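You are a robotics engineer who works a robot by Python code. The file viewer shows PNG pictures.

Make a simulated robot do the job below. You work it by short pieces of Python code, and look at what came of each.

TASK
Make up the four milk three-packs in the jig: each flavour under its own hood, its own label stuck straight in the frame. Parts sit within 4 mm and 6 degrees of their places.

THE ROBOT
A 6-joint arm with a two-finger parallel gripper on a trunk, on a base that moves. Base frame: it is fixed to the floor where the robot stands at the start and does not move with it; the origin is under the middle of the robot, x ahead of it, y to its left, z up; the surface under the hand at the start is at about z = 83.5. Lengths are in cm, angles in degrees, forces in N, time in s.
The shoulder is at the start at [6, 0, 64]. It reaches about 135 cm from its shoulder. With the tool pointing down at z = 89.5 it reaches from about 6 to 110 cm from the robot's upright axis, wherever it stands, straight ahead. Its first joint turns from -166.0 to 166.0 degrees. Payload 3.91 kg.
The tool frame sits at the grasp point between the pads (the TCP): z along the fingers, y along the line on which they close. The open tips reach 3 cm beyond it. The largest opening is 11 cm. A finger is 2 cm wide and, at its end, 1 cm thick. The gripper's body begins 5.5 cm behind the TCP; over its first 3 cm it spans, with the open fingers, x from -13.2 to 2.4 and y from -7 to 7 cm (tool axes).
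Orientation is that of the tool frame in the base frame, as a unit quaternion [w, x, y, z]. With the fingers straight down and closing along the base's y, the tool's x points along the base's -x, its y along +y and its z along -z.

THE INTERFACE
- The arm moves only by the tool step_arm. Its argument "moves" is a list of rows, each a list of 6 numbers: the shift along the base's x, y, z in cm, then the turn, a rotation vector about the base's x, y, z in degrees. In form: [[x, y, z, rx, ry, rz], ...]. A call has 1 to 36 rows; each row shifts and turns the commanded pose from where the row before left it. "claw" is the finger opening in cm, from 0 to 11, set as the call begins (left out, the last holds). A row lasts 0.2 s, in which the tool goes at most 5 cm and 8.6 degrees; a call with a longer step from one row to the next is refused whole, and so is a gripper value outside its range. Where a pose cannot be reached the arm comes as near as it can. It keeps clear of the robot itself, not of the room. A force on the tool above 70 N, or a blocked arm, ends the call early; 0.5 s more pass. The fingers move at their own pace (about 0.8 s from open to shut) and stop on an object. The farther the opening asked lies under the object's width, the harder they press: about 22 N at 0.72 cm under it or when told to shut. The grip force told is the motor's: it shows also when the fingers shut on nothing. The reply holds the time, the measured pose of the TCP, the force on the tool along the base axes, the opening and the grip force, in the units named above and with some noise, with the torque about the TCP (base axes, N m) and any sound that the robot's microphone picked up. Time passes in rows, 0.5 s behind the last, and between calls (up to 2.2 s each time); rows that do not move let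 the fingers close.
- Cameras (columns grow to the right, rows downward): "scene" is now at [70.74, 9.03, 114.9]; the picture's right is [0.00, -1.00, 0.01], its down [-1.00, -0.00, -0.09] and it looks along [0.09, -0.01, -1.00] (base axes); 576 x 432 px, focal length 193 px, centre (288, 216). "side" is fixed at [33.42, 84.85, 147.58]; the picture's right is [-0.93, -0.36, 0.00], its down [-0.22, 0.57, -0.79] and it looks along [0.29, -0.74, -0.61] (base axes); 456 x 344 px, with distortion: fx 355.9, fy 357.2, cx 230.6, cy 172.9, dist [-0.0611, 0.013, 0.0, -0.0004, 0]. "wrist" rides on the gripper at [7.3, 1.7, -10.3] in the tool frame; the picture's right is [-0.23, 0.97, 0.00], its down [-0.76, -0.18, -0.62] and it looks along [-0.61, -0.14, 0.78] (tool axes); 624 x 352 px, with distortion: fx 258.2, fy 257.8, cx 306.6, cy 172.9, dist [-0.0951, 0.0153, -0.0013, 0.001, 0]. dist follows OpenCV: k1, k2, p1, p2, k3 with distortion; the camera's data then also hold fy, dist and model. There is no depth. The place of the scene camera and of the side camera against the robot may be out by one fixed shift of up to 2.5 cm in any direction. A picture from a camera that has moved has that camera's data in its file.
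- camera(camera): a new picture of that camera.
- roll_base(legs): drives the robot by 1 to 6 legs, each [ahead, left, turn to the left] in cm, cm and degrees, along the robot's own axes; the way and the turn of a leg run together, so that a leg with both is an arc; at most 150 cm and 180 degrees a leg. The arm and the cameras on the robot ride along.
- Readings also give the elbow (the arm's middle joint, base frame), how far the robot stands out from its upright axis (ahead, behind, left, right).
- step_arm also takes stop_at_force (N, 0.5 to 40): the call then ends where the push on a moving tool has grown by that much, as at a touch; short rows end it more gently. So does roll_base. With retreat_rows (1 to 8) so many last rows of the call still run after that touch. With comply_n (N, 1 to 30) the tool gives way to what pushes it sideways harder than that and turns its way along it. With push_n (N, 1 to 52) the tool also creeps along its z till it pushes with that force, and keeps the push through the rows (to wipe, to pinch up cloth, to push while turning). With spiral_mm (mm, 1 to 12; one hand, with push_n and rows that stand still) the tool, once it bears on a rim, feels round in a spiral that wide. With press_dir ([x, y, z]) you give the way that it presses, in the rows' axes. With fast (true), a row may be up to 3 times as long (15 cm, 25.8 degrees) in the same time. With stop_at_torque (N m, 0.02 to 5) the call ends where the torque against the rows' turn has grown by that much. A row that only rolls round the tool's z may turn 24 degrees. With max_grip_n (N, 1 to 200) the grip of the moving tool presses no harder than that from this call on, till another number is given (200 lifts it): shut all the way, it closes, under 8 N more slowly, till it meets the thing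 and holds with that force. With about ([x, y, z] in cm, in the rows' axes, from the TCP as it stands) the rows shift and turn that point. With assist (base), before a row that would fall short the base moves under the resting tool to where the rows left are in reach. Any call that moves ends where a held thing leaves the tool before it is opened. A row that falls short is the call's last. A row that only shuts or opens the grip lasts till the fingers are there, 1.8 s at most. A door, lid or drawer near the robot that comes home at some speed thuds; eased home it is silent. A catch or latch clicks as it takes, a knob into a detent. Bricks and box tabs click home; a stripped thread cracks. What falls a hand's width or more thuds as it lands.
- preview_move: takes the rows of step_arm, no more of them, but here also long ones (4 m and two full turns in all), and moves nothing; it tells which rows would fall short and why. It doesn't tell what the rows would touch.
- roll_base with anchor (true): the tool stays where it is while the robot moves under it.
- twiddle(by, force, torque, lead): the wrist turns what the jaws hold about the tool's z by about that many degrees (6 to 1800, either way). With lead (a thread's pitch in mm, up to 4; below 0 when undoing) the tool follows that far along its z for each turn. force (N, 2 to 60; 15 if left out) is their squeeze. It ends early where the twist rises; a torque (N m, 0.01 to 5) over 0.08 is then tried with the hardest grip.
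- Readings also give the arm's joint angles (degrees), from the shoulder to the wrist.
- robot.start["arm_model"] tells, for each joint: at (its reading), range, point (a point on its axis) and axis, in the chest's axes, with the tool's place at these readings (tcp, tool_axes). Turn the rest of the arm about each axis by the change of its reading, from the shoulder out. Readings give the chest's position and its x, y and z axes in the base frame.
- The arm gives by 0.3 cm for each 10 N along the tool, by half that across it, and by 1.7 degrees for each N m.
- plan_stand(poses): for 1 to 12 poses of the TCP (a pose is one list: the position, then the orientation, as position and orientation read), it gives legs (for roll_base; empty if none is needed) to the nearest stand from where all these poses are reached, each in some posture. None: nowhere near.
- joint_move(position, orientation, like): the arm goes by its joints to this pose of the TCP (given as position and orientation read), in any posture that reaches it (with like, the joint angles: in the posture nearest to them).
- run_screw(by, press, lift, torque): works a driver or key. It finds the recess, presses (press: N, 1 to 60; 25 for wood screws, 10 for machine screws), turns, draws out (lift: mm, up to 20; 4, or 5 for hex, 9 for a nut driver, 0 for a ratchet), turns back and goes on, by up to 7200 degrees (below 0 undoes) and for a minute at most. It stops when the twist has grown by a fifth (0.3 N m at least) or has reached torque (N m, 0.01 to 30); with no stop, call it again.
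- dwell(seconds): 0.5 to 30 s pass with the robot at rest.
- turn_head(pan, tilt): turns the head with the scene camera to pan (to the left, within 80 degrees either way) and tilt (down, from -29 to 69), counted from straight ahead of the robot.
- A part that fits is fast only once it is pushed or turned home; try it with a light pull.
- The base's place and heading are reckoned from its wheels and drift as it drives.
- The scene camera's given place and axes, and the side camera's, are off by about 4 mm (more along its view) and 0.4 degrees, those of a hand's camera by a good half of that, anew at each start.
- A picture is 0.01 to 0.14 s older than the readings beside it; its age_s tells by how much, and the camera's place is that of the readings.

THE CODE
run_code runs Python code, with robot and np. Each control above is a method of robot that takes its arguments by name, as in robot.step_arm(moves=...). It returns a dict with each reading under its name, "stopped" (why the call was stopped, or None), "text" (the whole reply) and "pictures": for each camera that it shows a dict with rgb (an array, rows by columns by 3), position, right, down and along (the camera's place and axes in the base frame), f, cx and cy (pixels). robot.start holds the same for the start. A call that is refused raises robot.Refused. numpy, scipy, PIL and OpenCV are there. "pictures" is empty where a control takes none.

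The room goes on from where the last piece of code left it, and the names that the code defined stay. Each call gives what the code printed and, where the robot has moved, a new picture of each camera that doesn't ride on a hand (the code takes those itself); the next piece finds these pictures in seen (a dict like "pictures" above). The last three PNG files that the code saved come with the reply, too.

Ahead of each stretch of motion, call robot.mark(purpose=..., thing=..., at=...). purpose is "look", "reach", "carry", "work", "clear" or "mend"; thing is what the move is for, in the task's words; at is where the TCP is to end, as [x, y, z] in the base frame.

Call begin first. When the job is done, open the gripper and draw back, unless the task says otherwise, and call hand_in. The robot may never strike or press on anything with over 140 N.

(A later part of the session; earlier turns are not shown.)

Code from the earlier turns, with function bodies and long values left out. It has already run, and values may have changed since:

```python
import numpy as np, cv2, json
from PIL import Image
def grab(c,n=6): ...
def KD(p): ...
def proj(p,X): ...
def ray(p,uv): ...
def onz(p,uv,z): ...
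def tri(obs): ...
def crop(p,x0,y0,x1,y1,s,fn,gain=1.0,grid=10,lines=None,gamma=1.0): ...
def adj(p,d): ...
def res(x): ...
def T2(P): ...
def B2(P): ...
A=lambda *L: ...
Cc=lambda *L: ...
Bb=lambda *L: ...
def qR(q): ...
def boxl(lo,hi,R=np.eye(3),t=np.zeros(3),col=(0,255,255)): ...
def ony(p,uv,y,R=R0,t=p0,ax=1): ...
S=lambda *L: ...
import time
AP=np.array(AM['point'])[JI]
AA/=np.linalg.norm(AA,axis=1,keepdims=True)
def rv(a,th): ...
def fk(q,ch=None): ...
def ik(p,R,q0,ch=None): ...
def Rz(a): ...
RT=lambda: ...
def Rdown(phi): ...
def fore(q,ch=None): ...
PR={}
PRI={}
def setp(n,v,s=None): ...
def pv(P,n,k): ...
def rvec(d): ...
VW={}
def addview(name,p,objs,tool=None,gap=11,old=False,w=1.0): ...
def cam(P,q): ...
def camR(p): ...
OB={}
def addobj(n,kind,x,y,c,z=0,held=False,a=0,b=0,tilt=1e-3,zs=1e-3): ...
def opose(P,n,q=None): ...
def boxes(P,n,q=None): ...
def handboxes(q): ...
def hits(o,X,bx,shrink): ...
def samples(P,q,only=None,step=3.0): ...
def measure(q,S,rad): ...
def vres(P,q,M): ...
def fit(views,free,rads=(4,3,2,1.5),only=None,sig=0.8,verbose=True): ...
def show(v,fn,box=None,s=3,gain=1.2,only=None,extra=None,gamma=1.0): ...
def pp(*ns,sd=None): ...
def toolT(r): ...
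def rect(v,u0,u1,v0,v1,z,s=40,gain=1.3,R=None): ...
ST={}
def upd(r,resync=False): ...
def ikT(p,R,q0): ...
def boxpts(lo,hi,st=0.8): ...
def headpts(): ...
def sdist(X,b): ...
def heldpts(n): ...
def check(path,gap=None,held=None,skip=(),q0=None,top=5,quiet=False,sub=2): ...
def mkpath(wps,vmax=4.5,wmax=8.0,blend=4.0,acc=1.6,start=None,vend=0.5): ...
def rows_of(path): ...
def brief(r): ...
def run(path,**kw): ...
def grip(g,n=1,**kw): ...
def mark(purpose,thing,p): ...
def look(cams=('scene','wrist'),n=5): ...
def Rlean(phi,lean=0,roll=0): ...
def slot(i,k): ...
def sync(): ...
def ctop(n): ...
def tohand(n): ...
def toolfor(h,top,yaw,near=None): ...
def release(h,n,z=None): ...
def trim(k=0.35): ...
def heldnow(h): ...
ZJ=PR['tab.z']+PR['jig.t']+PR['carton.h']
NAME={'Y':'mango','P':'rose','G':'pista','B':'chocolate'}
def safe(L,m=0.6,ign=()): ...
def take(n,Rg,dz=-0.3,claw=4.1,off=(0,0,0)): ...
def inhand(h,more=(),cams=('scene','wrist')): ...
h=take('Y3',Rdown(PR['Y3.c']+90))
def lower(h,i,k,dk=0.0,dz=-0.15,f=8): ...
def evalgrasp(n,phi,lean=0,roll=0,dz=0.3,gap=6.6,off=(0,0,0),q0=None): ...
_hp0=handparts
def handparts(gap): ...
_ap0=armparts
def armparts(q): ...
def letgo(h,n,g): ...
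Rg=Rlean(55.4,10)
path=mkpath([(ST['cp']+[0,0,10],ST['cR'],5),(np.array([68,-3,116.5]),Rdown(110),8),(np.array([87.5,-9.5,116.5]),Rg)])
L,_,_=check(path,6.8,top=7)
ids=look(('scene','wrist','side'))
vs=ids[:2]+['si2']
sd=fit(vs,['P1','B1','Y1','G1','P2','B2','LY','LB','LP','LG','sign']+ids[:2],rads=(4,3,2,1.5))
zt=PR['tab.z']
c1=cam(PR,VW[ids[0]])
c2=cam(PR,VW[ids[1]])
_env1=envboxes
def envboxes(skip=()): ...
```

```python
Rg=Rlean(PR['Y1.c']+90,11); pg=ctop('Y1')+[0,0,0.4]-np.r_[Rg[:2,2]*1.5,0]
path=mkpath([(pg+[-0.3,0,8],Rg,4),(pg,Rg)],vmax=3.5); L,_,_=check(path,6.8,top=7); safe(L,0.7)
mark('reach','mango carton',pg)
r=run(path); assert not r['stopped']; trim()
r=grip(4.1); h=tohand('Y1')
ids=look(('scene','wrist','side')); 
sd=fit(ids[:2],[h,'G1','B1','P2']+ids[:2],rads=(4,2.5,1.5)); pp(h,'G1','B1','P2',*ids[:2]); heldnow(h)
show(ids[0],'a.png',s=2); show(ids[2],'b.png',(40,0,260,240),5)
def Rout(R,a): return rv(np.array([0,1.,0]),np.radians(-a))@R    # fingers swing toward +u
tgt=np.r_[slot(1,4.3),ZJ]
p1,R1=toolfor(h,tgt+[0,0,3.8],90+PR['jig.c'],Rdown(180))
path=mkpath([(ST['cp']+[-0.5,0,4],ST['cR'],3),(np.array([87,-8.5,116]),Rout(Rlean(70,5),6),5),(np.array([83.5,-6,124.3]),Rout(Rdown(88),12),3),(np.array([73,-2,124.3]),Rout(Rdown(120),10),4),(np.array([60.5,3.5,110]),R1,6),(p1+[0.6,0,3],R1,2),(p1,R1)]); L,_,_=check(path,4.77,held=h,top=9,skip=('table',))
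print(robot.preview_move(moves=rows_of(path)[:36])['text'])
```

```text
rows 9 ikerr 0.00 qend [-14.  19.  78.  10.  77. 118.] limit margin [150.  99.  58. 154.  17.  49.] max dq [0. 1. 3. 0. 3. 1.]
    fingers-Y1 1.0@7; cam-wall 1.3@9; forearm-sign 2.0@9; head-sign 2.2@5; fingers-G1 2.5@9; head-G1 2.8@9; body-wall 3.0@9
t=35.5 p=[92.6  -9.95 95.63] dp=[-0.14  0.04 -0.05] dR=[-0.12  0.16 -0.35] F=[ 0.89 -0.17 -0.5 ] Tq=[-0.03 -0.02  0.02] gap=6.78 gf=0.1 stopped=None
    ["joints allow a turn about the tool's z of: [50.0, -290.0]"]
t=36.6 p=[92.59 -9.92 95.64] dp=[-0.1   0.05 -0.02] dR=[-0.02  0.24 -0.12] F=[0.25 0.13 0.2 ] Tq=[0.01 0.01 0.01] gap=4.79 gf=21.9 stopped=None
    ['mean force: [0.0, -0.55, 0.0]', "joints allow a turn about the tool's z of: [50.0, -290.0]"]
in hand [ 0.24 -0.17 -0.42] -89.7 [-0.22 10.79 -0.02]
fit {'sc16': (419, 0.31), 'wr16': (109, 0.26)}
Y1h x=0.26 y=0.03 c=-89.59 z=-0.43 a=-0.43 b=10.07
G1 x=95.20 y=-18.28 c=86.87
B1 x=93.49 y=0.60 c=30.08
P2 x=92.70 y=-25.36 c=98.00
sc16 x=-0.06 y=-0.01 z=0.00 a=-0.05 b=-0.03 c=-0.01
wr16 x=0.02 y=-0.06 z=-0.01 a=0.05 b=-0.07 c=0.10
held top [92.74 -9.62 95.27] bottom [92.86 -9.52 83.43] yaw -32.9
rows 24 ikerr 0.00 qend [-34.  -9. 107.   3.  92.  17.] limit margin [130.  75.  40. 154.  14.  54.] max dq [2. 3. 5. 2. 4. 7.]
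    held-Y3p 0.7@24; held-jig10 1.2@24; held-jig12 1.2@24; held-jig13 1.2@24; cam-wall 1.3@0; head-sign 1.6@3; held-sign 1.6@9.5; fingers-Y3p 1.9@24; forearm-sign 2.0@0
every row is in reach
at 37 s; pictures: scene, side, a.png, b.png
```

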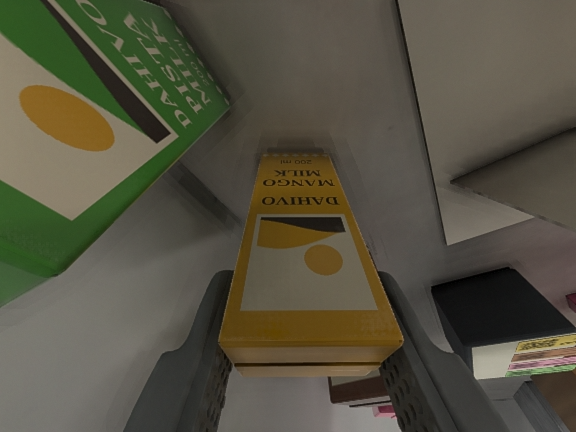

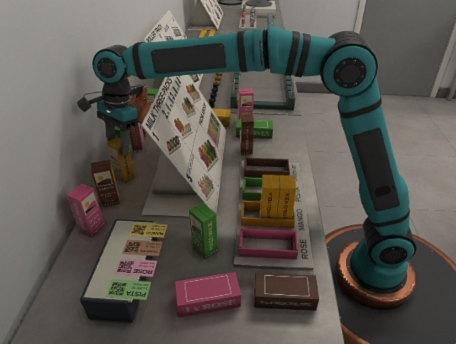

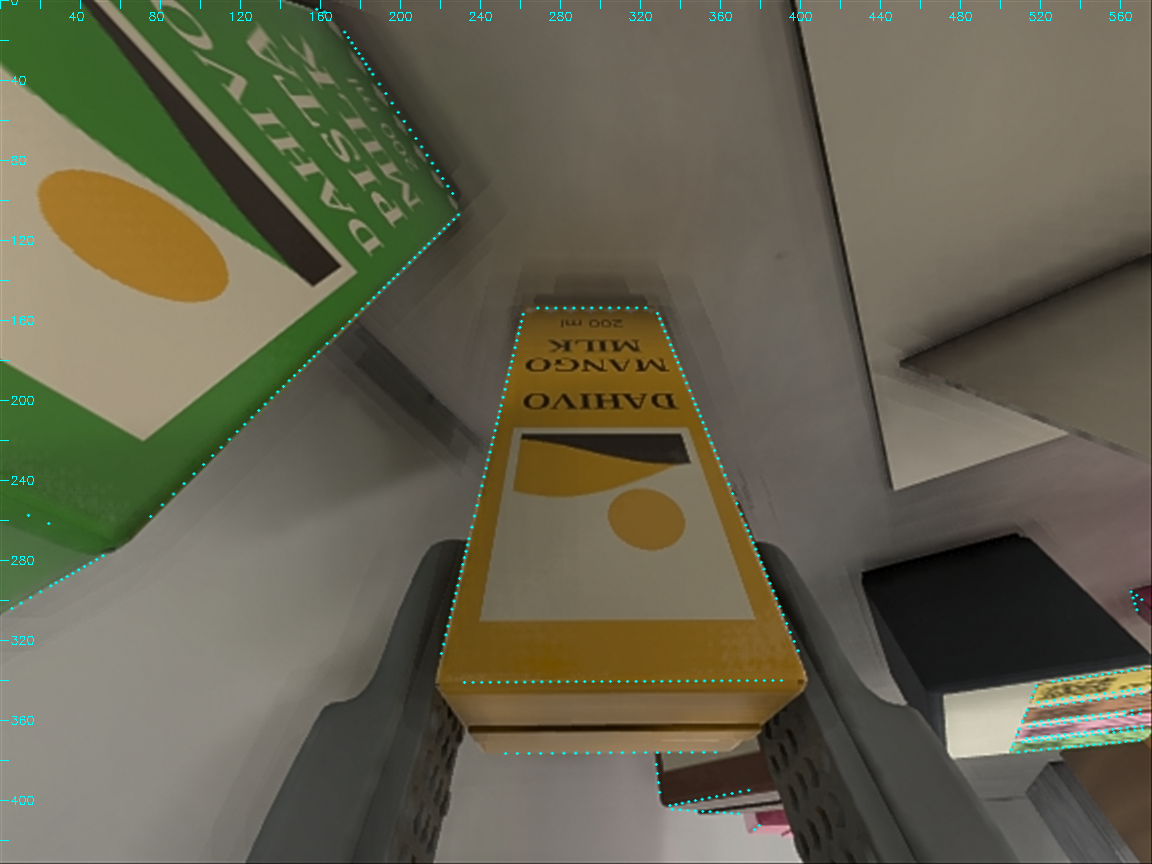

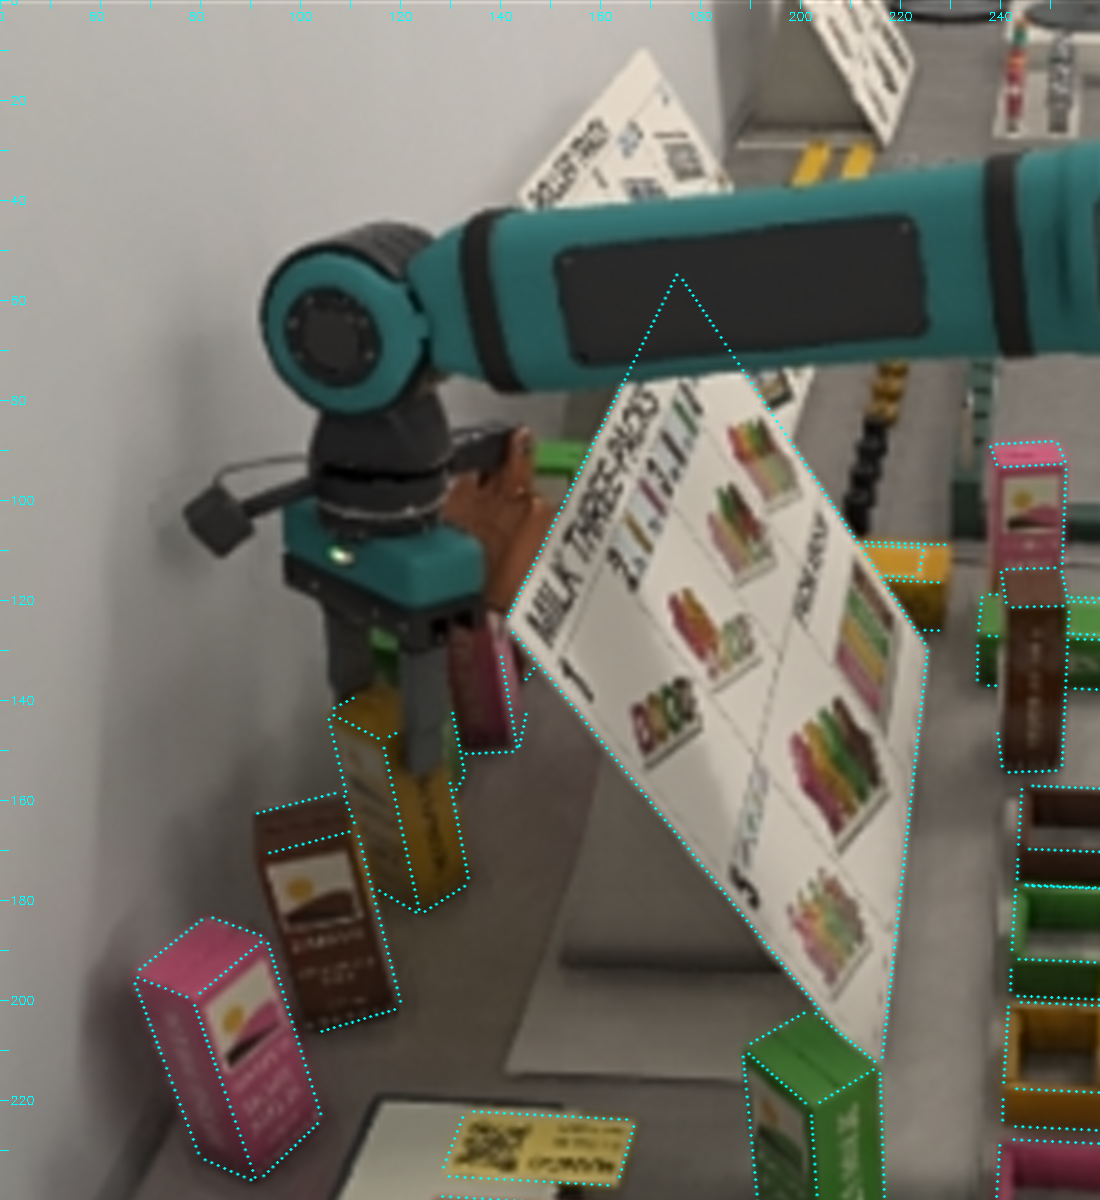

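```python
def fix(n,x,y,c,s=0.08,sc=1.0): setp(n+'.x',x,s); setp(n+'.y',y,s); setp(n+'.c',c,sc)
fix('P2',93.27,-25.86,97.82); fix('B1',93.47,0.62,24.8); fix('G1',95.21,-18.31,87.0); fix('P1',94.55,10.85,68.2); fix('B2',93.87,-33.93,83,0.2,3)
path=mkpath([(ST['cp']+[-0.3,0,6],ST['cR'],3),(np.array([88,-8.5,117]),Rout(Rlean(72,5),8),5),(np.array([84,-6,125.5]),Rout(Rdown(90),14),3),(np.array([73,-2,125.3]),Rout(Rdown(120),10),4),(np.array([60.5,3.5,110]),R1,6),(p1+[0.8,0,3],R1,2),(p1,R1)],vmax=4.2); L,_,_=check(path,4.77,held=h,top=9,skip=('table',)); safe(L,0.5)
pvw=robot.preview_move(moves=rows_of(path)[:36])['text']; print(pvw); assert 'every row' in pvw
mark('carry','mango carton',p1-[0,0,3.8])
r=run(path); trim()
PRI[h+'.c']=(-90,0.3); PRI[h+'.y']=(0,0.05); PRI[h+'.a']=(0,0.3)
ids=inhand(h,['Y2p','Y3p'])
```

```text
rows 24 ikerr 0.00 qend [-34.  -9. 107.   3.  92.  17.] limit margin [130.  75.  40. 154.  13.  53.] max dq [2. 3. 5. 2. 3. 7.]
    held-Y3p 0.7@24; held-jig10 1.2@24; held-jig12 1.2@24; held-jig13 1.2@24; cam-wall 1.3@0; fingers-Y3p 1.9@24; forearm-sign 2.0@0; head-sign 2.2@3; held-sign 2.8@10
every row is in reach
t=41.9 p=[ 56.3    5.14 100.16] dp=[-0.1  -0.06 -0.05] dR=[-0.06  0.08 -0.  ] F=[-0.06 -0.19 -1.9 ] Tq=[-0.02 -0.    0.  ] gap=4.79 gf=22.0 stopped=None
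    ["joints allow a turn about the tool's z of: [150.0, -180.0]"]
fit {'sc17': (803, 0.16), 'wr17': (878, 0.22)}
Y1h x=0.32 y=0.02 c=-90.04 z=-0.47 a=-0.51 b=10.78
Y2p x=48.01 y=5.25 c=89.87 z=0.82
Y3p x=51.62 y=5.28 c=90.09 z=0.83
sc17 x=-0.00 y=0.00 z=0.01 a=-0.00 b=-0.00 c=0.00
wr17 x=0.07 y=0.02 z=-0.04 a=-0.05 b=-0.05 c=-0.03
held top [55.9   5.12 99.75] bottom [56.03  5.13 87.91] yaw 89.5
at 42 s; pictures: scene, side, a.png
```

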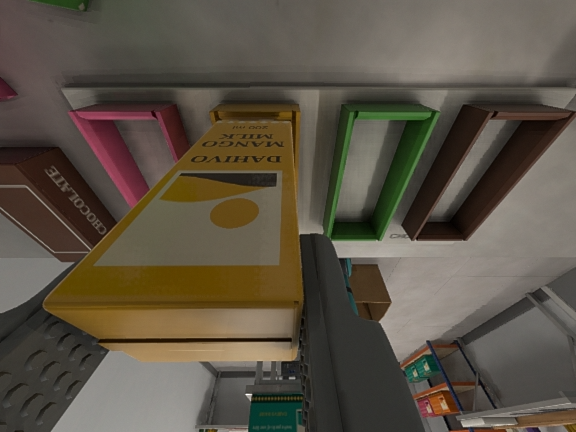

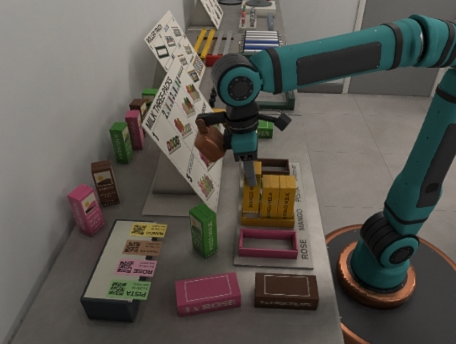

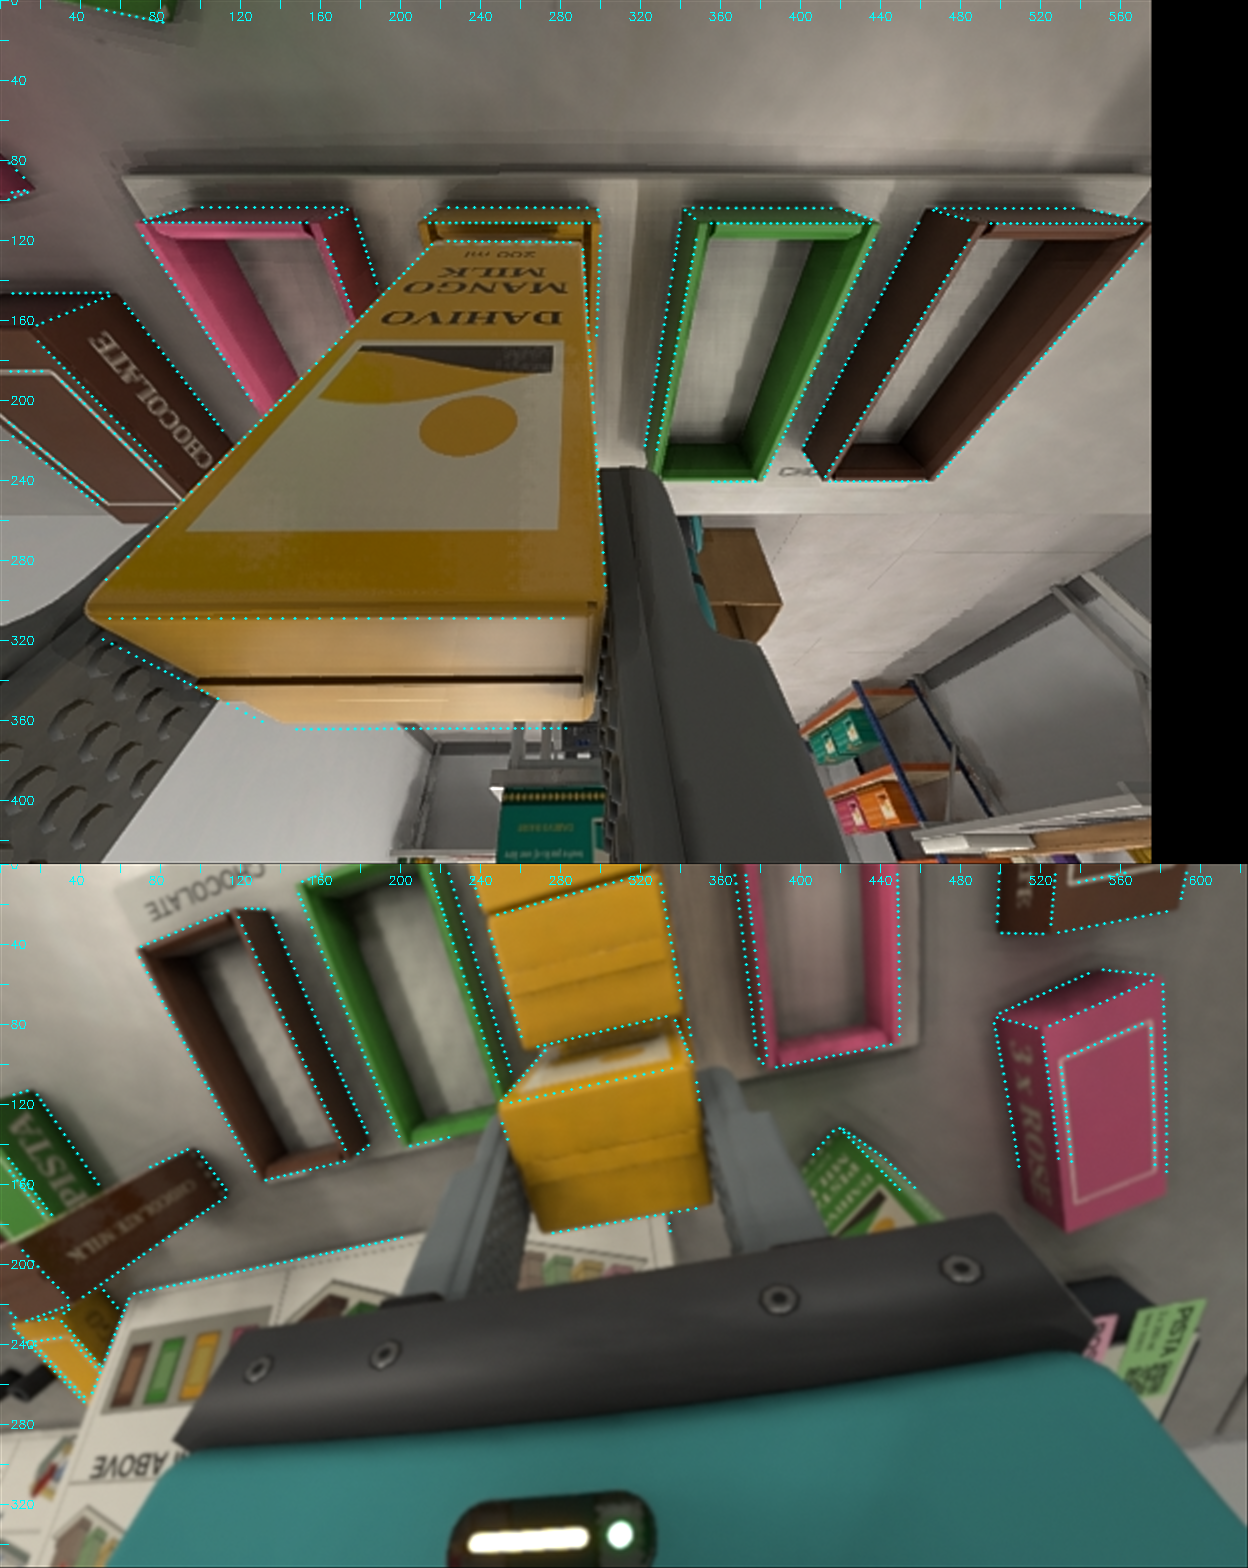

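```python
PR[h+'.a']=-0.3
r=lower(h,1,3.8,0.03,dz=-0.22)
```

```text
t=44.0 p=[55.99  5.12 96.46] dp=[ 0.02 -0.08  0.17] dR=[-0.17  0.07 -0.08] F=[0.25 0.13 3.7 ] Tq=[-0.06  0.02  0.03] gap=4.79 gf=22.5 stopped=None
    ["joints allow a turn about the tool's z of: [150.0, -180.0]"]
held top [55.58  5.1  96.06] bottom [55.57  5.07 84.22] yaw 89.9
target [55.57  5.18] 96.10367791673788
at 44 s; pictures: scene, side
```

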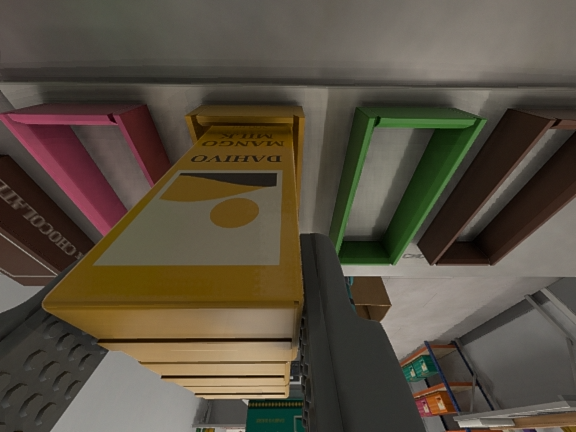

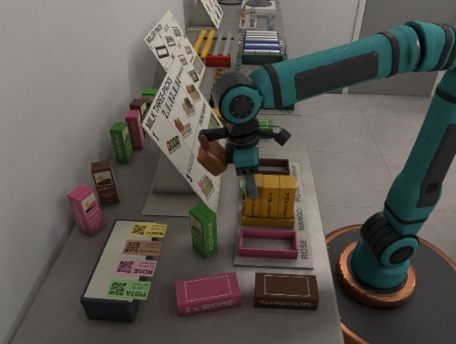

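```python
letgo(h,'Y1p',6.6)
Rg=Rdown(PR['P2.c']); pg=ctop('P2')+[0,0,0.4]
path=mkpath([(ST['cp']+[0,0,9],ST['cR'],5),(np.array([70,-10,116.5]),Rdown(140),8),(np.array([89,-24,116]),Rout(Rg,4),6),(pg+[-0.2,0,8],Rg,2),(pg+[0,0,5],Rg)]); L,_,_=check(path,6.6,top=7); safe(L,0.7)
pvw=robot.preview_move(moves=rows_of(path)[:36])['text']; print(pvw); assert 'every row' in pvw
mark('reach','rose carton',pg)
r=run(path,claw=6.2); trim()
ids=look()
for n in('P2','B2','G1','G2'):
    for k in 'xy': PRI[n+'.'+k]=(PR[n+'.'+k],0.2)
    PRI[n+'.c']=(PR[n+'.c'],3)
sd=fit(ids,['P2','B2','G2']+ids,rads=(5,3,2,1.5)); pp('P2','B2','G2',*ids,sd=sd)
show(ids[0],'a.png',s=2,gain=1.5);show(ids[1],'b.png',s=2,gain=1.5)
```

```text
set at [55.58  5.1  96.06] 89.9
t=45.0 p=[56.01  5.13 96.45] dp=[ 0.04 -0.07  0.16] dR=[ 0.08  0.15 -0.1 ] F=[ 0.45 -0.24  1.  ] Tq=[0.04 0.01 0.  ] gap=6.6 gf=0.1 stopped=None
    ['mean force: [-0.06, 0.16, -0.63]', "joints allow a turn about the tool's z of: [150.0, -180.0]"]
rows 19 ikerr 0.00 qend [-5. 24. 66.  0. 90. 70.] limit margin [130.  75.  36. 161.  15. 101.] max dq [4. 4. 5. 0. 4. 6.]
    fingers-Y1p 0.8@0; fingers-Y3p 1.3@0; body-wall 2.0@19; wrist-wall 2.3@19; fingers-sign 2.7@12.5; head-wall 2.7@19; fingers-P2 2.8@19
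every row is in reach
t=49.8 p=[ 93.39 -25.93 100.67] dp=[ 0.12 -0.07 -0.01] dR=[ 0.09  0.07 -0.01] F=[-1.   -0.53 -0.6 ] Tq=[0.01 0.01 0.03] gap=6.19 gf=0.1 stopped=None
    ["joints allow a turn about the tool's z of: [100.0, -240.0]"]
fit {'sc18': (398, 0.26), 'wr18': (236, 0.27)}
P2 x=93.26(0.01) y=-25.91(0.02) c=96.93(0.29)
B2 x=93.93(0.01) y=-33.97(0.02) c=83.09(0.28)
G2 x=91.86(0.08) y=-42.23(0.14) c=-1.17(2.67)
sc18 x=-0.05(0.01) y=-0.06(0.02) z=0.02(0.01) a=0.01(0.03) b=-0.04(0.04) c=-0.00(0.04)
wr18 x=0.00(0.02) y=0.02(0.02) z=0.02(0.03) a=0.00(0.05) b=-0.01(0.04) c=0.03(0.05)
at 50 s; pictures: scene, side, a.png, b.png
```

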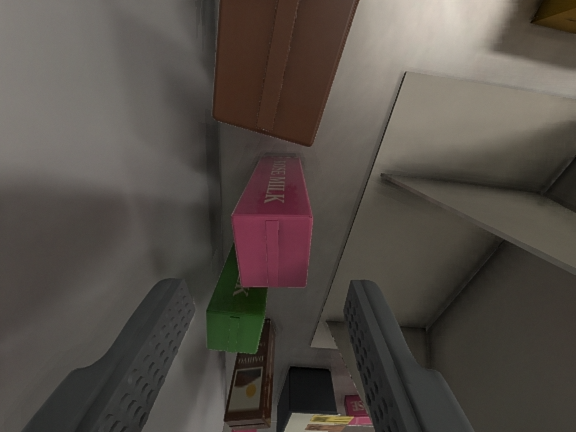

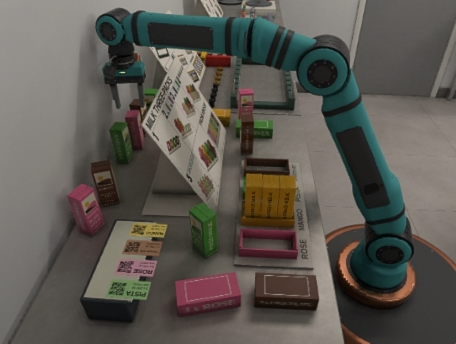

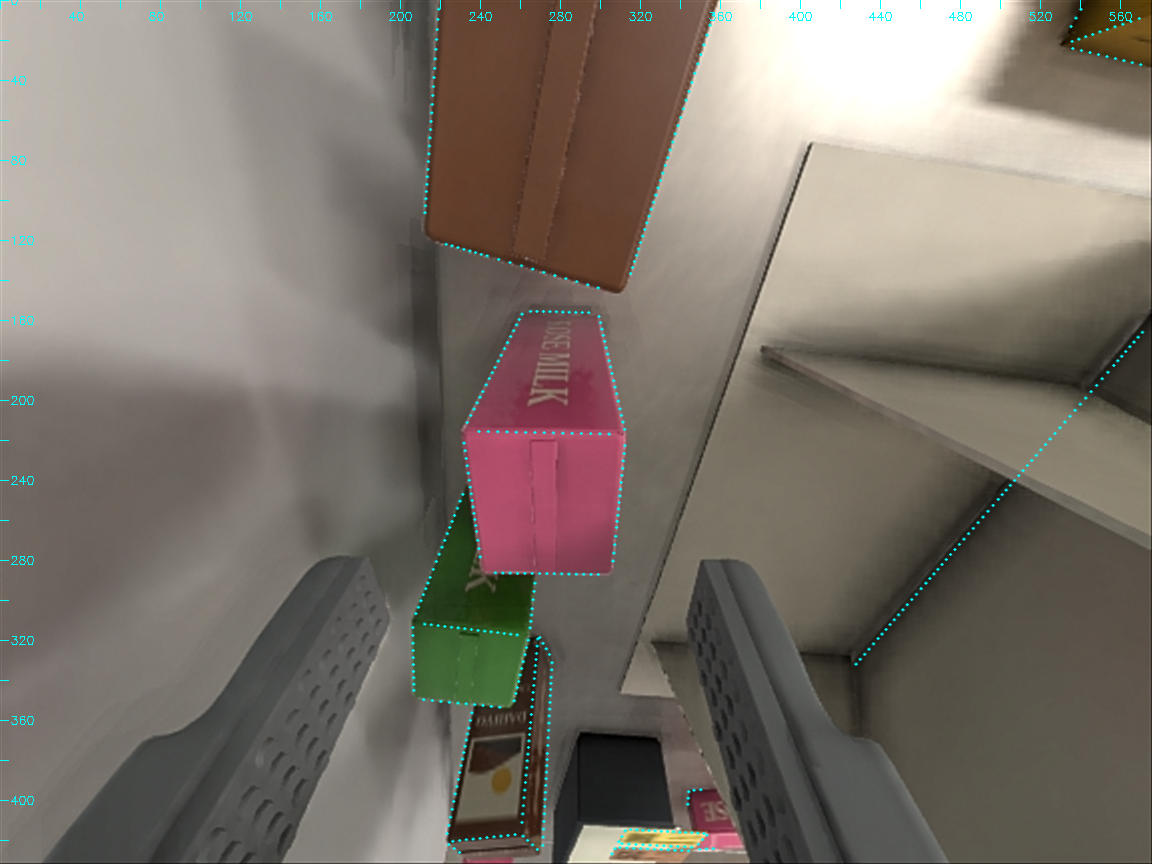

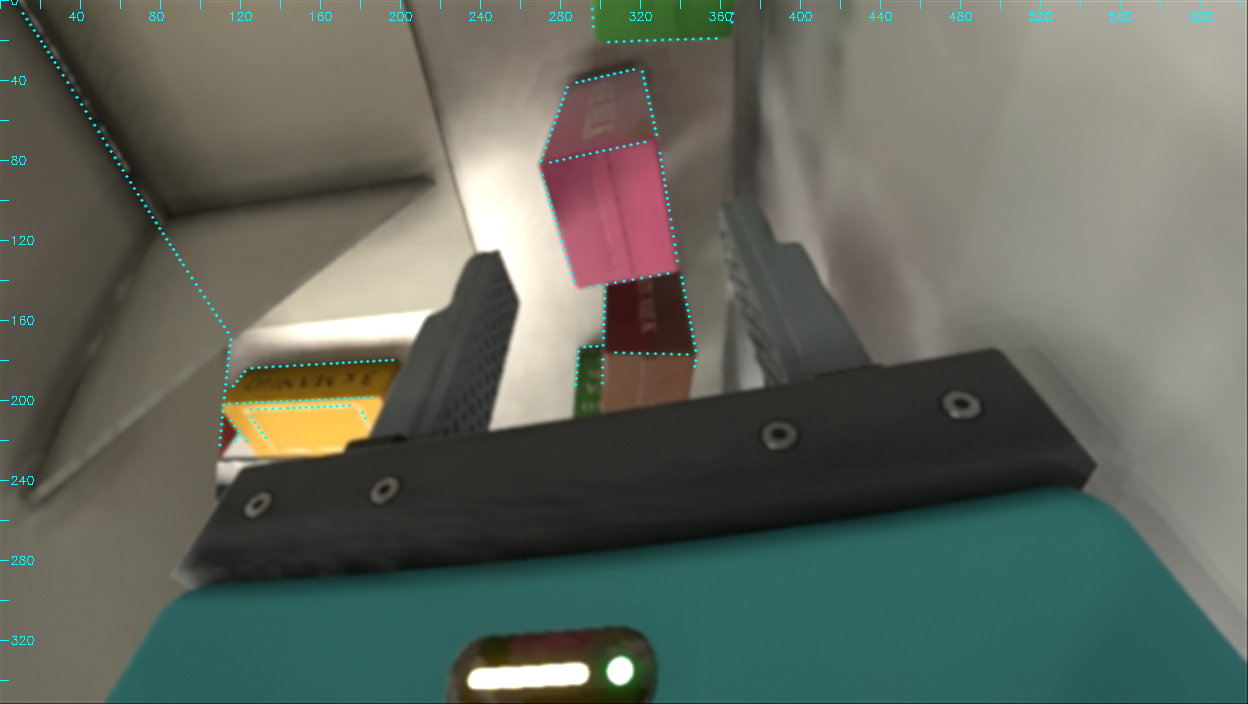

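```python
fix('B2',PR['B2.x'],PR['B2.y'],PR['B2.c'])
h=take('P2',Rdown(PR['P2.c']+0.2),dz=0.4,claw=3.05)
PRI[h+'.c']=(PR[h+'.c'],0.3); PRI[h+'.y']=(0,0.05); PRI[h+'.a']=(0,0.3)
tgt=np.r_[slot(0,3.8),ZJ]
p1,R1=toolfor(h,tgt+[0,0,3.8],90+PR['jig.c'],Rdown(90))
Rm=Rdown(94)
path=mkpath([(ST['cp']+[-0.2,0,6],ST['cR'],3),(np.array([88.5,-21,117]),Rout(Rm,8),5),(np.array([84,-15,125.3]),Rout(Rm,14),3),(np.array([73,-4,125.3]),Rout(Rm,10),4),(np.array([57.5,12,112]),R1,6),(p1+[0,0,3],R1,2),(p1,R1)],vmax=4.4); L,_,_=check(path,3.77,held=h,top=9,skip=('table',)); safe(L,0.5)
pvw=robot.preview_move(moves=rows_of(path)[:36])['text']; print(pvw); assert 'every row' in pvw
mark('carry','rose carton',p1-[0,0,3.8])
r=run(path); trim()
ids=inhand(h,['Y1p','Y2p','Y3p'])
```

```text
rows 4 ikerr 0.00 qend [-5. 24. 71.  0. 85. 71.] limit margin [159.  94.  64. 164.  25. 101.] max dq [0. 0. 2. 0. 2. 0.]
    fingers-P2 1.2@2; body-wall 2.0@0; forearm-sign 2.1@4; wrist-wall 2.2@0; head-wall 2.7@0
t=51.2 p=[ 93.27 -25.99  95.72] dp=[ 0.01 -0.09  0.04] dR=[0.09 0.07 0.01] F=[-0.04  0.54  0.9 ] Tq=[-0.01  0.02  0.01] gap=6.19 gf=0.1 stopped=None
    ["joints allow a turn about the tool's z of: [100.0, -240.0]"]
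t=52.4 p=[ 93.31 -26.02  95.67] dp=[ 0.04 -0.08 -0.02] dR=[0.14 0.12 0.01] F=[0.06 0.19 0.4 ] Tq=[ 0.02 -0.01  0.  ] gap=3.79 gf=22.1 stopped=None
    ['mean force: [0.34, -0.12, 0.1]', "joints allow a turn about the tool's z of: [100.0, -240.0]"]
in hand [ 0.11  0.03 -0.4 ] -0.2 [-0.12  0.19  0.  ]
rows 23 ikerr 0.00 qend [-45. -10. 107.   0.  82. 118.] limit margin [119.  74.  40. 163.  16.  54.] max dq [3. 3. 5. 1. 4. 4.]
    held-G1 1.1@4; held-jig03 1.2@23; held-jig02 1.2@23; held-jig00 1.2@23; body-wall 2.0@0; forearm-sign 2.1@0; wrist-wall 2.3@0; head-wall 2.9@0; held-sign 2.9@10.5
every row is in reach
t=57.8 p=[ 55.53  14.57 100.21] dp=[-0.05  0.03 -0.02] dR=[ 0.29 -0.07  0.12] F=[ 0.14  0.79 -2.  ] Tq=[ 0.02 -0.01  0.  ] gap=3.79 gf=22.3 stopped=None
    ["joints allow a turn about the tool's z of: [50.0, -290.0]"]
fit {'sc19': (821, 0.19), 'wr19': (327, 0.26)}
P2h x=-0.04 y=-0.05 c=-0.03 z=-0.41 a=-0.25 b=0.16
Y1p x=55.52 y=5.07 c=91.55 z=0.83
Y2p x=48.01 y=5.18 c=89.68 z=0.82
Y3p x=51.67 y=5.19 c=89.78 z=0.83
sc19 x=0.01 y=-0.08 z=0.01 a=-0.04 b=0.04 c=0.01
wr19 x=0.07 y=-0.16 z=0.06 a=0.10 b=-0.12 c=-0.01
held top [55.58 14.53 99.8 ] bottom [55.65 14.6  87.96] yaw 90.0
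at 58 s; pictures: scene, side, a.png
```

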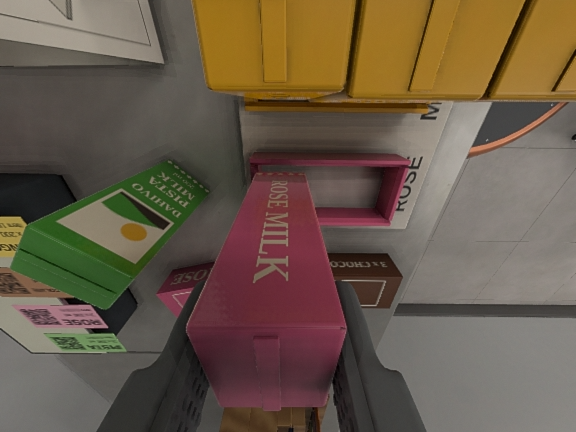

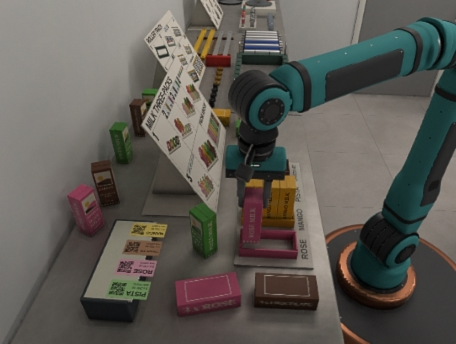

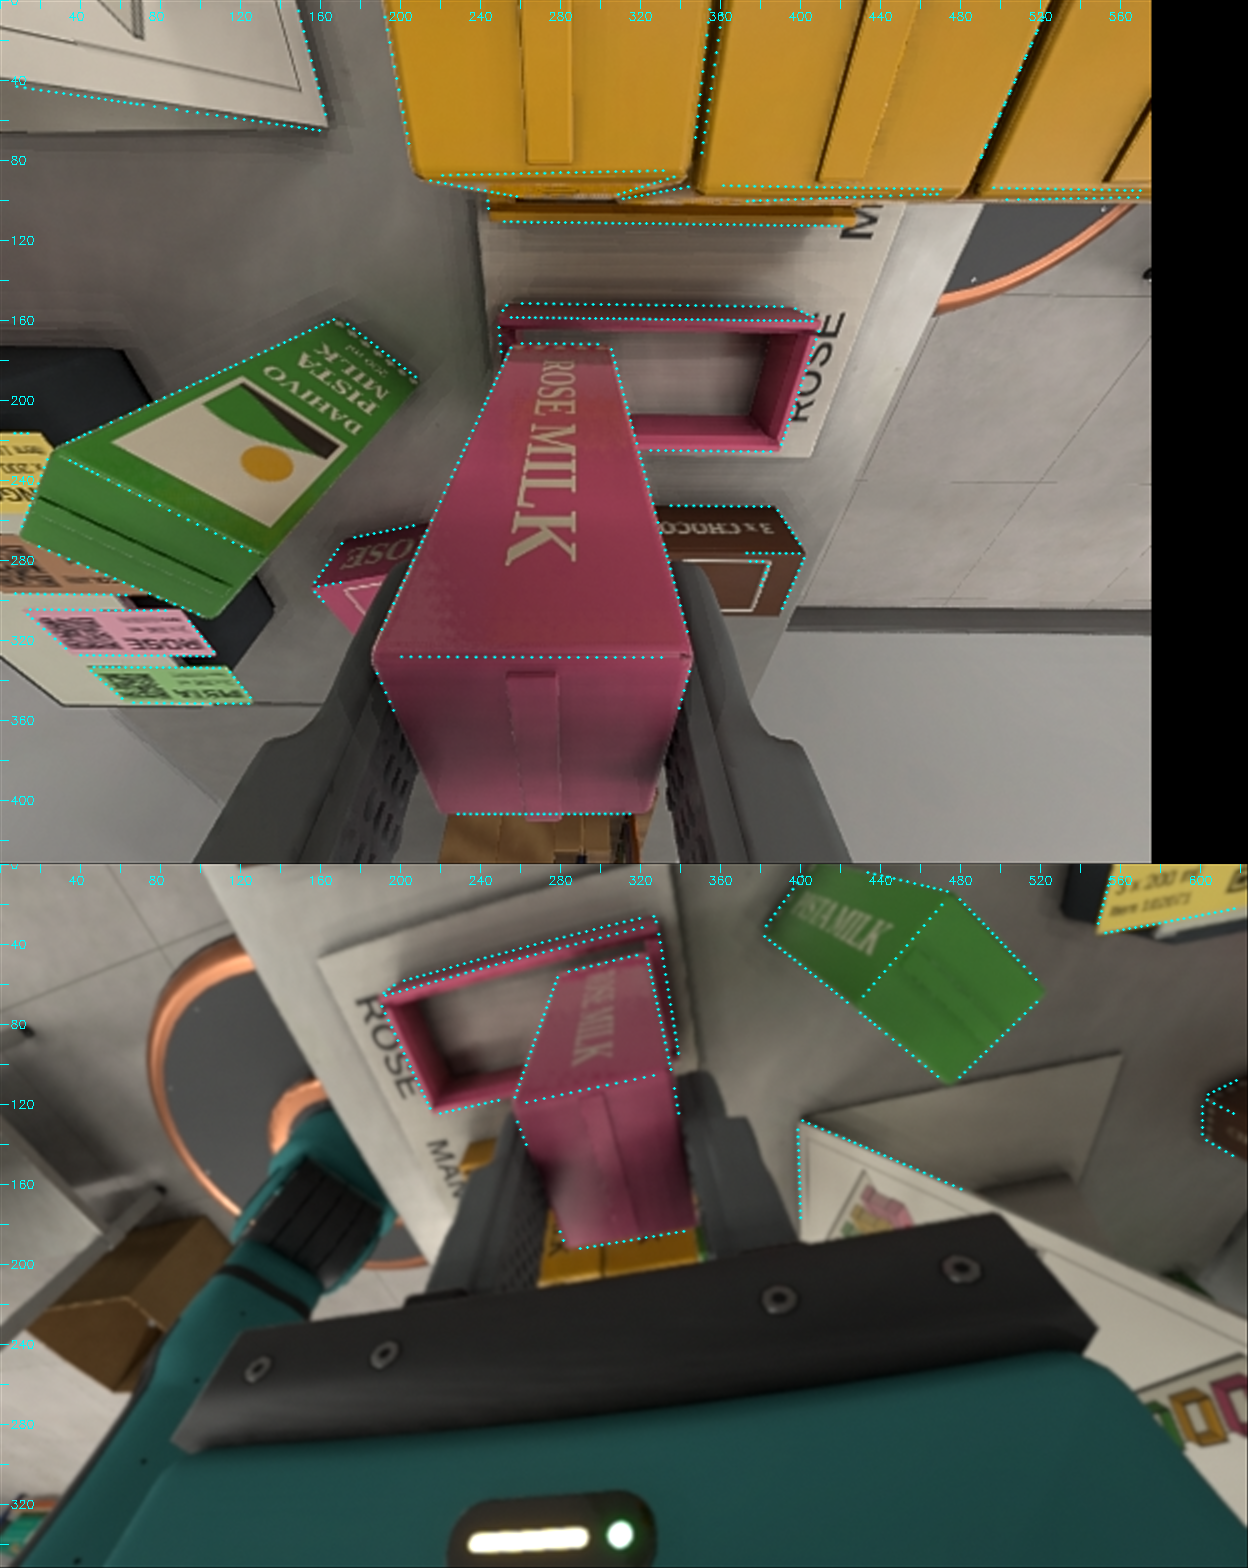

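```python
def rel(ids,h,more=()):
    "pocket place as seen from this pose, held part fitted in the same pictures"
    keep={k:(PR[k],PRI[k]) for k in('jig.x','jig.y','tab.z')}
    for v in ids:
        for c_ in 'xyzabc': PR[v+'.'+c_]=0
    for k in keep: PRI[k]=(PR[k],0.3)
    sd=fit(ids,[h,'jig.x','jig.y','tab.z']+list(more)+[v+'.'+c_ for v in ids for c_ in 'abc'],rads=(3,2,1.5),only=[h,'jig']+list(more))
    d=np.array([PR[k]-keep[k][0] for k in keep]); pp(h,*more); print('jig seen off by',d)
    for k in keep: PR[k],PRI[k]=keep[k]
    return d
d=rel(ids,h); heldnow(h)
for v in ids:
    for c_ in 'xyzabc': PR[v+'.'+c_]=0
for idsx,hx in((['sc12','wr12'],'Y2h'),(['sc14','wr14'],'Y3h'),(['sc17','wr17'],'Y1h')): rel(idsx,hx)
```

```text
fit {'sc19': (332, 0.21), 'wr19': (157, 0.42)}
P2h x=0.04 y=-0.03 c=0.31 z=-0.42 a=-0.17 b=-0.11
jig seen off by [-0.07  0.13 -0.02]
held top [55.55 14.61 99.79] bottom [55.6  14.73 87.96] yaw 90.4
fit {'sc12': (700, 0.1), 'wr12': (465, 0.29)}
Y2h x=0.13 y=0.03 c=-89.88 z=0.13 a=0.12 b=-0.08
jig seen off by [-0.03 -0.   -0.02]
fit {'sc14': (670, 0.11), 'wr14': (341, 0.26)}
Y3h x=0.01 y=-0.03 c=-90.01 z=0.37 a=-0.01 b=-0.01
jig seen off by [ 0.01  0.   -0.01]
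fit {'sc17': (685, 0.12), 'wr17': (366, 0.25)}
Y1h x=0.35 y=0.03 c=-90.06 z=-0.53 a=-0.38 b=11.20
jig seen off by [-0.02 -0.02  0.  ]
at 58 s; pictures: none, as the robot has not moved
```

```python
allv=['sc0','sc1','wr0','sc2','wr2','si2','sc11','wr11','sc12','wr12','sc13','wr13','sc14','wr14','sc15','wr15','sc17','wr17','sc18','wr18','sc19','wr19']
for n in ('P1','B1','G1','P2','B2','G2','Y1'):
    for k in 'xy': PRI[n+'.'+k]=(PR[n+'.'+k],0.3)
    PRI[n+'.c']=(PR[n+'.c'],3)
ALL=['tab','carton','hood','frame','label','scene','wrist','scB','side','old']+[n for n in OB if n!='block']+allv
t=time.time(); sd=fit(allv,ALL,rads=(2,1.5)); print(time.time()-t)
pp('tab','carton','hood','frame','label','jig','scene','wrist','scB','side','Y2h','Y3h','Y1h','P2h','Y2p','Y3p','Y1p','P3','P1','G3','B3','G1','B1','B2','G2',sd=sd)
for v in allv: print(v,pv(PR,v,'xyzabc') if v+'.x' in PR else '',end='; ')
d=rel(ids,h); heldnow(h)
```

```text
fit {'sc0': (1320, 0.14), 'sc1': (1181, 0.13), 'wr0': (711, 0.22), 'sc2': (1265, 0.17), 'wr2': (544, 0.22), 'si2': (1143, 0.18), 'sc11': (989, 0.18), 'wr11': (365, 0.2), 'sc12': (816, 0.12), 'wr12': (933, 0.2), 'sc13': (709, 0.2), 'wr13': (403, 0.2), 'sc14': (776, 0.12), 'wr14': (860, 0.22), 'sc15': (903, 0.19), 'wr15': (627, 0.2), 'sc17': (844, 0.15), 'wr17': (880, 0.22), 'sc18': (412, 0.24), 'wr18': (236, 0.31), 'sc19': (831, 0.27), 'wr19': (321, 0.2)}
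37.960476875305176
tab z=83.45(0.07)
carton l=4.75(0.01) w=3.74(0.00) h=11.86(0.02)
hood l=12.24(0.01) w=5.60(0.01) h=3.87(0.01)
frame l=8.55(0.01) w=4.32(0.01)
label z=90.43(0.07) l=7.73(0.03) w=3.88(0.02)
jig x=51.76(0.02) y=0.48(0.02) c=-0.02(0.03) t=0.83(0.02) p=9.49(0.01) h=2.56(0.02) l=12.82(0.01) w=6.17(0.01)
scene x=0.14(0.02) y=0.22(0.05) z=-0.44(0.07) a=-0.36(0.03) b=-0.26(0.03) c=0.54(0.03) cx=-0.48(0.11) cy=-0.29(0.15)
wrist x=-0.03(0.02) y=0.22(0.04) z=0.09(0.05) a=0.04(0.05) b=0.03(0.04) c=0.29(0.03) cx=-0.47(0.22) cy=-0.32(0.25)
scB x=-0.34(0.03) y=-1.87(0.02) z=-0.06(0.10)
side x=-0.41(0.09) y=-2.05(0.06) z=-0.33(0.11) a=-0.00(0.05) b=-0.17(0.05) c=-0.21(0.04)
Y2h x=0.13(0.03) y=0.00(0.02) c=-89.98(0.17) z=0.21(0.06) a=0.02(0.11) b=-0.03(0.13)
Y3h x=0.03(0.03) y=-0.06(0.02) c=-90.04(0.18) z=0.45(0.06) a=-0.05(0.12) b=0.10(0.13)
Y1h x=0.35(0.03) y=-0.00(0.02) c=-90.00(0.21) z=-0.48(0.06) a=-0.34(0.13) b=11.45(0.11)
P2h x=0.04(0.02) y=-0.04(0.02) c=-0.03(0.22) z=-0.37(0.06) a=-0.23(0.12) b=0.13(0.14)
Y2p x=47.97(0.02) y=5.25(0.02) c=88.94(0.26) z=0.82
Y3p x=51.64(0.02) y=5.23(0.02) c=89.37(0.23) z=0.83
Y1p x=55.48(0.02) y=5.05(0.02) c=90.67(0.47) z=0.83
P3 x=58.93(0.03) y=-44.15(0.03) c=11.15(0.22)
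P1 x=94.62(0.04) y=10.91(0.05) c=68.08(0.90)
G3 x=66.11(0.02) y=15.51(0.02) c=-44.61(0.19)
B3 x=57.94(0.02) y=-25.48(0.02) c=96.90(0.20)
G1 x=95.28(0.03) y=-18.31(0.03) c=87.32(0.30)
B1 x=93.55(0.03) y=0.75(0.05) c=21.90(0.75)
B2 x=94.00(0.03) y=-33.94(0.03) c=83.13(0.28)
G2 x=91.91(0.08) y=-42.26(0.09) c=-2.10(2.22)
sc0 [ 0.01 -0.   -0.03  0.01  0.01  0.01]; sc1 [ 0.    0.01 -0.03  0.01 -0.02 -0.01]; wr0 [-0.01 -0.01  0.09  0.02  0.04  0.01]; sc2 [ 0.01 -0.01 -0.01  0.02  0.    0.04]; wr2 [ 0.02  0.01 -0.04  0.02 -0.01  0.04]; si2 ; sc11 [ 0.01 -0.    0.   -0.    0.01  0.04]; wr11 [-0.01  0.02  0.01 -0.01  0.03 -0.03]; sc12 [-0.   -0.01  0.03 -0.01 -0.02  0.  ]; wr12 [ 0.    0.04 -0.02 -0.03  0.04 -0.04]; sc13 [ 0.01  0.    0.   -0.02 -0.    0.02]; wr13 [-0.02 -0.02 -0.05  0.01  0.05  0.02]; sc14 [-0.01  0.    0.02  0.   -0.   -0.  ]; wr14 [-0.08 -0.07  0.01 -0.09 -0.03  0.  ]; sc15 [-0.01 -0.01  0.01 -0.01  0.02 -0.02]; wr15 [-0.01 -0.03 -0.04  0.07 -0.03  0.02]; sc17 [ 0.01  0.01  0.01  0.04 -0.01  0.  ]; wr17 [ 0.02 -0.01 -0.02 -0.04 -0.06 -0.01]; sc18 [-0.01 -0.02 -0.    0.01 -0.02 -0.04]; wr18 [ 0.02  0.04  0.   -0.03  0.03  0.  ]; sc19 [-0.02  0.03 -0.   -0.07  0.02 -0.04]; wr19 [ 0.03 -0.06  0.05  0.08 -0.07  0.  ]; fit {'sc19': (307, 0.17), 'wr19': (168, 0.3)}
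P2h x=0.06 y=-0.04 c=0.15 z=-0.37 a=-0.28 b=0.07
jig seen off by [-0.03  0.05  0.  ]
held top [55.57 14.63 99.84] bottom [55.64 14.72 87.99] yaw 90.2
at 58 s; pictures: none, as the robot has not moved
```

```python
def lower(h,i,k,dk=0.0,dz=-0.22,f=8,d=(0,0,0),top=None):
    ZJ=PR['tab.z']+PR['jig.t']+PR['carton.h']
    p1,R1=toolfor(h,np.r_[slot(i,k)+np.array(d)[:2],ZJ],90+PR['jig.c']); up=ST['cp'][2]-p1[2]
    path=mkpath([(p1+[dk,0,up-0.7],R1,0.5),(p1+[dk*0.5,0,1.2],R1,0.5),(p1+[0,0,dz],R1)],vmax=1.0,acc=1.0,vend=0.3)
    mark('carry',NAME[h[0]]+' carton',p1); r=run(path,stop_at_force=f); t,b=heldnow(h); print('target',slot(i,k),ZJ); return r
r=lower(h,0,3.86,-0.08,d=d)
```

```text
t=59.8 p=[55.55 14.73 96.44] dp=[-0.02  0.03  0.15] dR=[-0.18  0.07 -0.19] F=[-1.73 -1.87  4.7 ] Tq=[ 0.    0.01 -0.01] gap=3.79 gf=21.4 stopped=None
    ["joints allow a turn about the tool's z of: [50.0, -290.0]"]
held top [55.59 14.79 96.07] bottom [55.57 14.75 84.22] yaw 89.8
target [55.63 14.72] 96.14418824898236
at 60 s; pictures: scene, side
```

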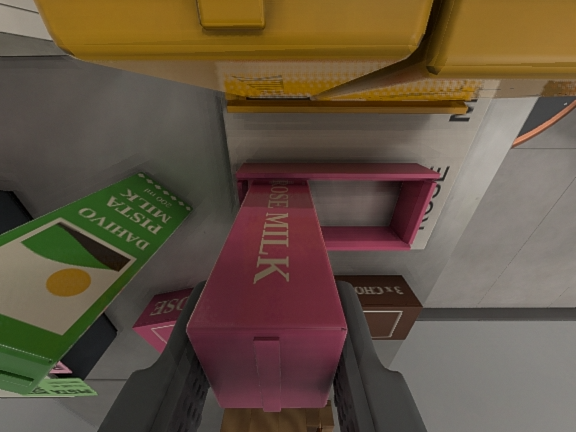

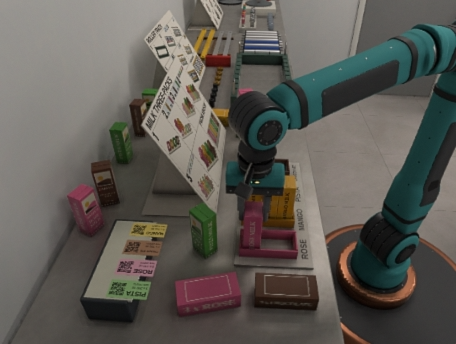

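```python
def go(wps,gap=None,held=None,m=0.6,skip=(),ign=(),claw=None,top=6,**kw):
    path=mkpath(wps,**kw); L,Q,e=check(path,gap,held=held,top=top,skip=tuple(skip)+(('table',) if held else ())); safe(L,m,ign); assert e<0.05
    pvw=robot.preview_move(moves=rows_of(path)[:36])['text']; assert 'every row' in pvw,pvw
    r=run(path,**({} if claw is None else {'claw':claw})); assert not r['stopped']; trim(); return r
def hold(n,claw):
    r=grip(claw); h=tohand(n); PRI[h+'.c']=(PR[h+'.c'],0.3); PRI[h+'.y']=(0,0.05); PRI[h+'.a']=(0,0.3); return h
def seeheld(h,more=()):
    ids=look(); d=rel(ids,h,more); heldnow(h)
    Image.fromarray(np.vstack([np.pad(show(i,None,s=2),((0,0),(0,1248-2*VW[i]['rgb'].shape[1]),(0,0))) for i in ids[:2]])).save('a.png'); return ids,d
letgo(h,'P2p',7.0)
Rg=Rdown(PR['P3.c']+90); pg=ctop('P3')+[0,0,-0.2]
mark('reach','rose carton',pg)
go([(ST['cp']+[0,0,8],ST['cR'],3.5),(pg+[0,0,8.5],Rg,3.5),(pg,Rg)],7.0)
h=hold('P3',4.1)
p1,R1=toolfor(h,np.r_[slot(0,-0.55),ZJ+3.8],90+PR['jig.c'],Rdown(180))
mark('carry','rose carton',p1-[0,0,3.8])
go([(ST['cp']+[0,0,15.5],ST['cR'],9),(np.array([52,-5,111.5]),Rdown(160),5),(np.r_[p1[:2]+[-0.5,0],111.5],R1,3),(p1,R1)],4.8,held=h,m=0.4)
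ids,d=seeheld(h,['P2p'])
```

```text
set at [55.59 14.79 96.07] 89.8
t=60.7 p=[55.6  14.74 96.42] dp=[0.04 0.04 0.13] dR=[-0.34  0.09 -0.26] F=[ 0.12  0.38 -0.5 ] Tq=[ 0.02  0.   -0.01] gap=6.98 gf=0.1 stopped=None
    ['mean force: [-0.03, 0.19, -0.55]', "joints allow a turn about the tool's z of: [50.0, -290.0]"]
rows 19 ikerr 0.00 qend [ 20.  -0. 103.   0.  77.  42.] limit margin [119.  70.  36. 164.  28.  54.] max dq [6. 3. 3. 0. 3. 7.]
    fingers-P3 1.1@18; fingers-P2p 1.6@0; fingers-G3 2.6@0; head-Y1p 3.4@0; head-Y3p 3.4@0; head-Y2p 4.0@0
t=65.8 p=[ 58.98 -44.18  95.1 ] dp=[ 0.04 -0.03 -0.01] dR=[ 0.15 -0.33 -0.1 ] F=[ 0.16 -0.15 -0.9 ] Tq=[ 0.05 -0.01 -0.03] gap=6.98 gf=0.0 stopped=None
    ["joints allow a turn about the tool's z of: [130.0, -210.0]"]
t=66.4 p=[ 59.09 -44.12  95.05] dp=[ 0.14  0.05 -0.06] dR=[ 0.1  -0.05 -0.07] F=[-0.57 -0.14 -0.3 ] Tq=[ 0.01  0.02 -0.01] gap=4.77 gf=15.4 stopped=None
    ['mean force: [-0.47, -0.37, -0.08]', "joints allow a turn about the tool's z of: [130.0, -210.0]"]
in hand [-0.01  0.16  0.26] -89.9 [0.2  0.12 0.  ]
rows 22 ikerr 0.00 qend [-48. -13. 111.   0.  82.  31.] limit margin [116.  66.  36. 164.  19. 130.] max dq [6. 3. 4. 0. 4. 3.]
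    held-P2p 0.6@22; held-jig03 1.1@22; held-jig02 1.1@22; fingers-P2p 1.6@22; held-HY 2.7@0; held-HG 3.1@0
t=72.1 p=[51.09 14.9  99.74] dp=[-0.12  0.18  0.17] dR=[ 0.02 -0.   -0.06] F=[-0.84 -0.68 -3.1 ] Tq=[ 0.02 -0.02 -0.02] gap=4.76 gf=21.9 stopped=None
    ["joints allow a turn about the tool's z of: [140.0, -200.0]"]
fit {'sc20': (316, 0.23), 'wr20': (326, 0.33)}
P3h x=-0.02 y=-0.01 c=-90.35 z=0.25 a=0.26 b=0.49
P2p x=55.48 y=14.75 c=89.76 z=0.83
jig seen off by [ 0.02 -0.   -0.  ]
held top [51.11 14.91 99.99] bottom [51.19 14.86 88.14] yaw 89.6
at 72 s; pictures: scene, side, a.png
```

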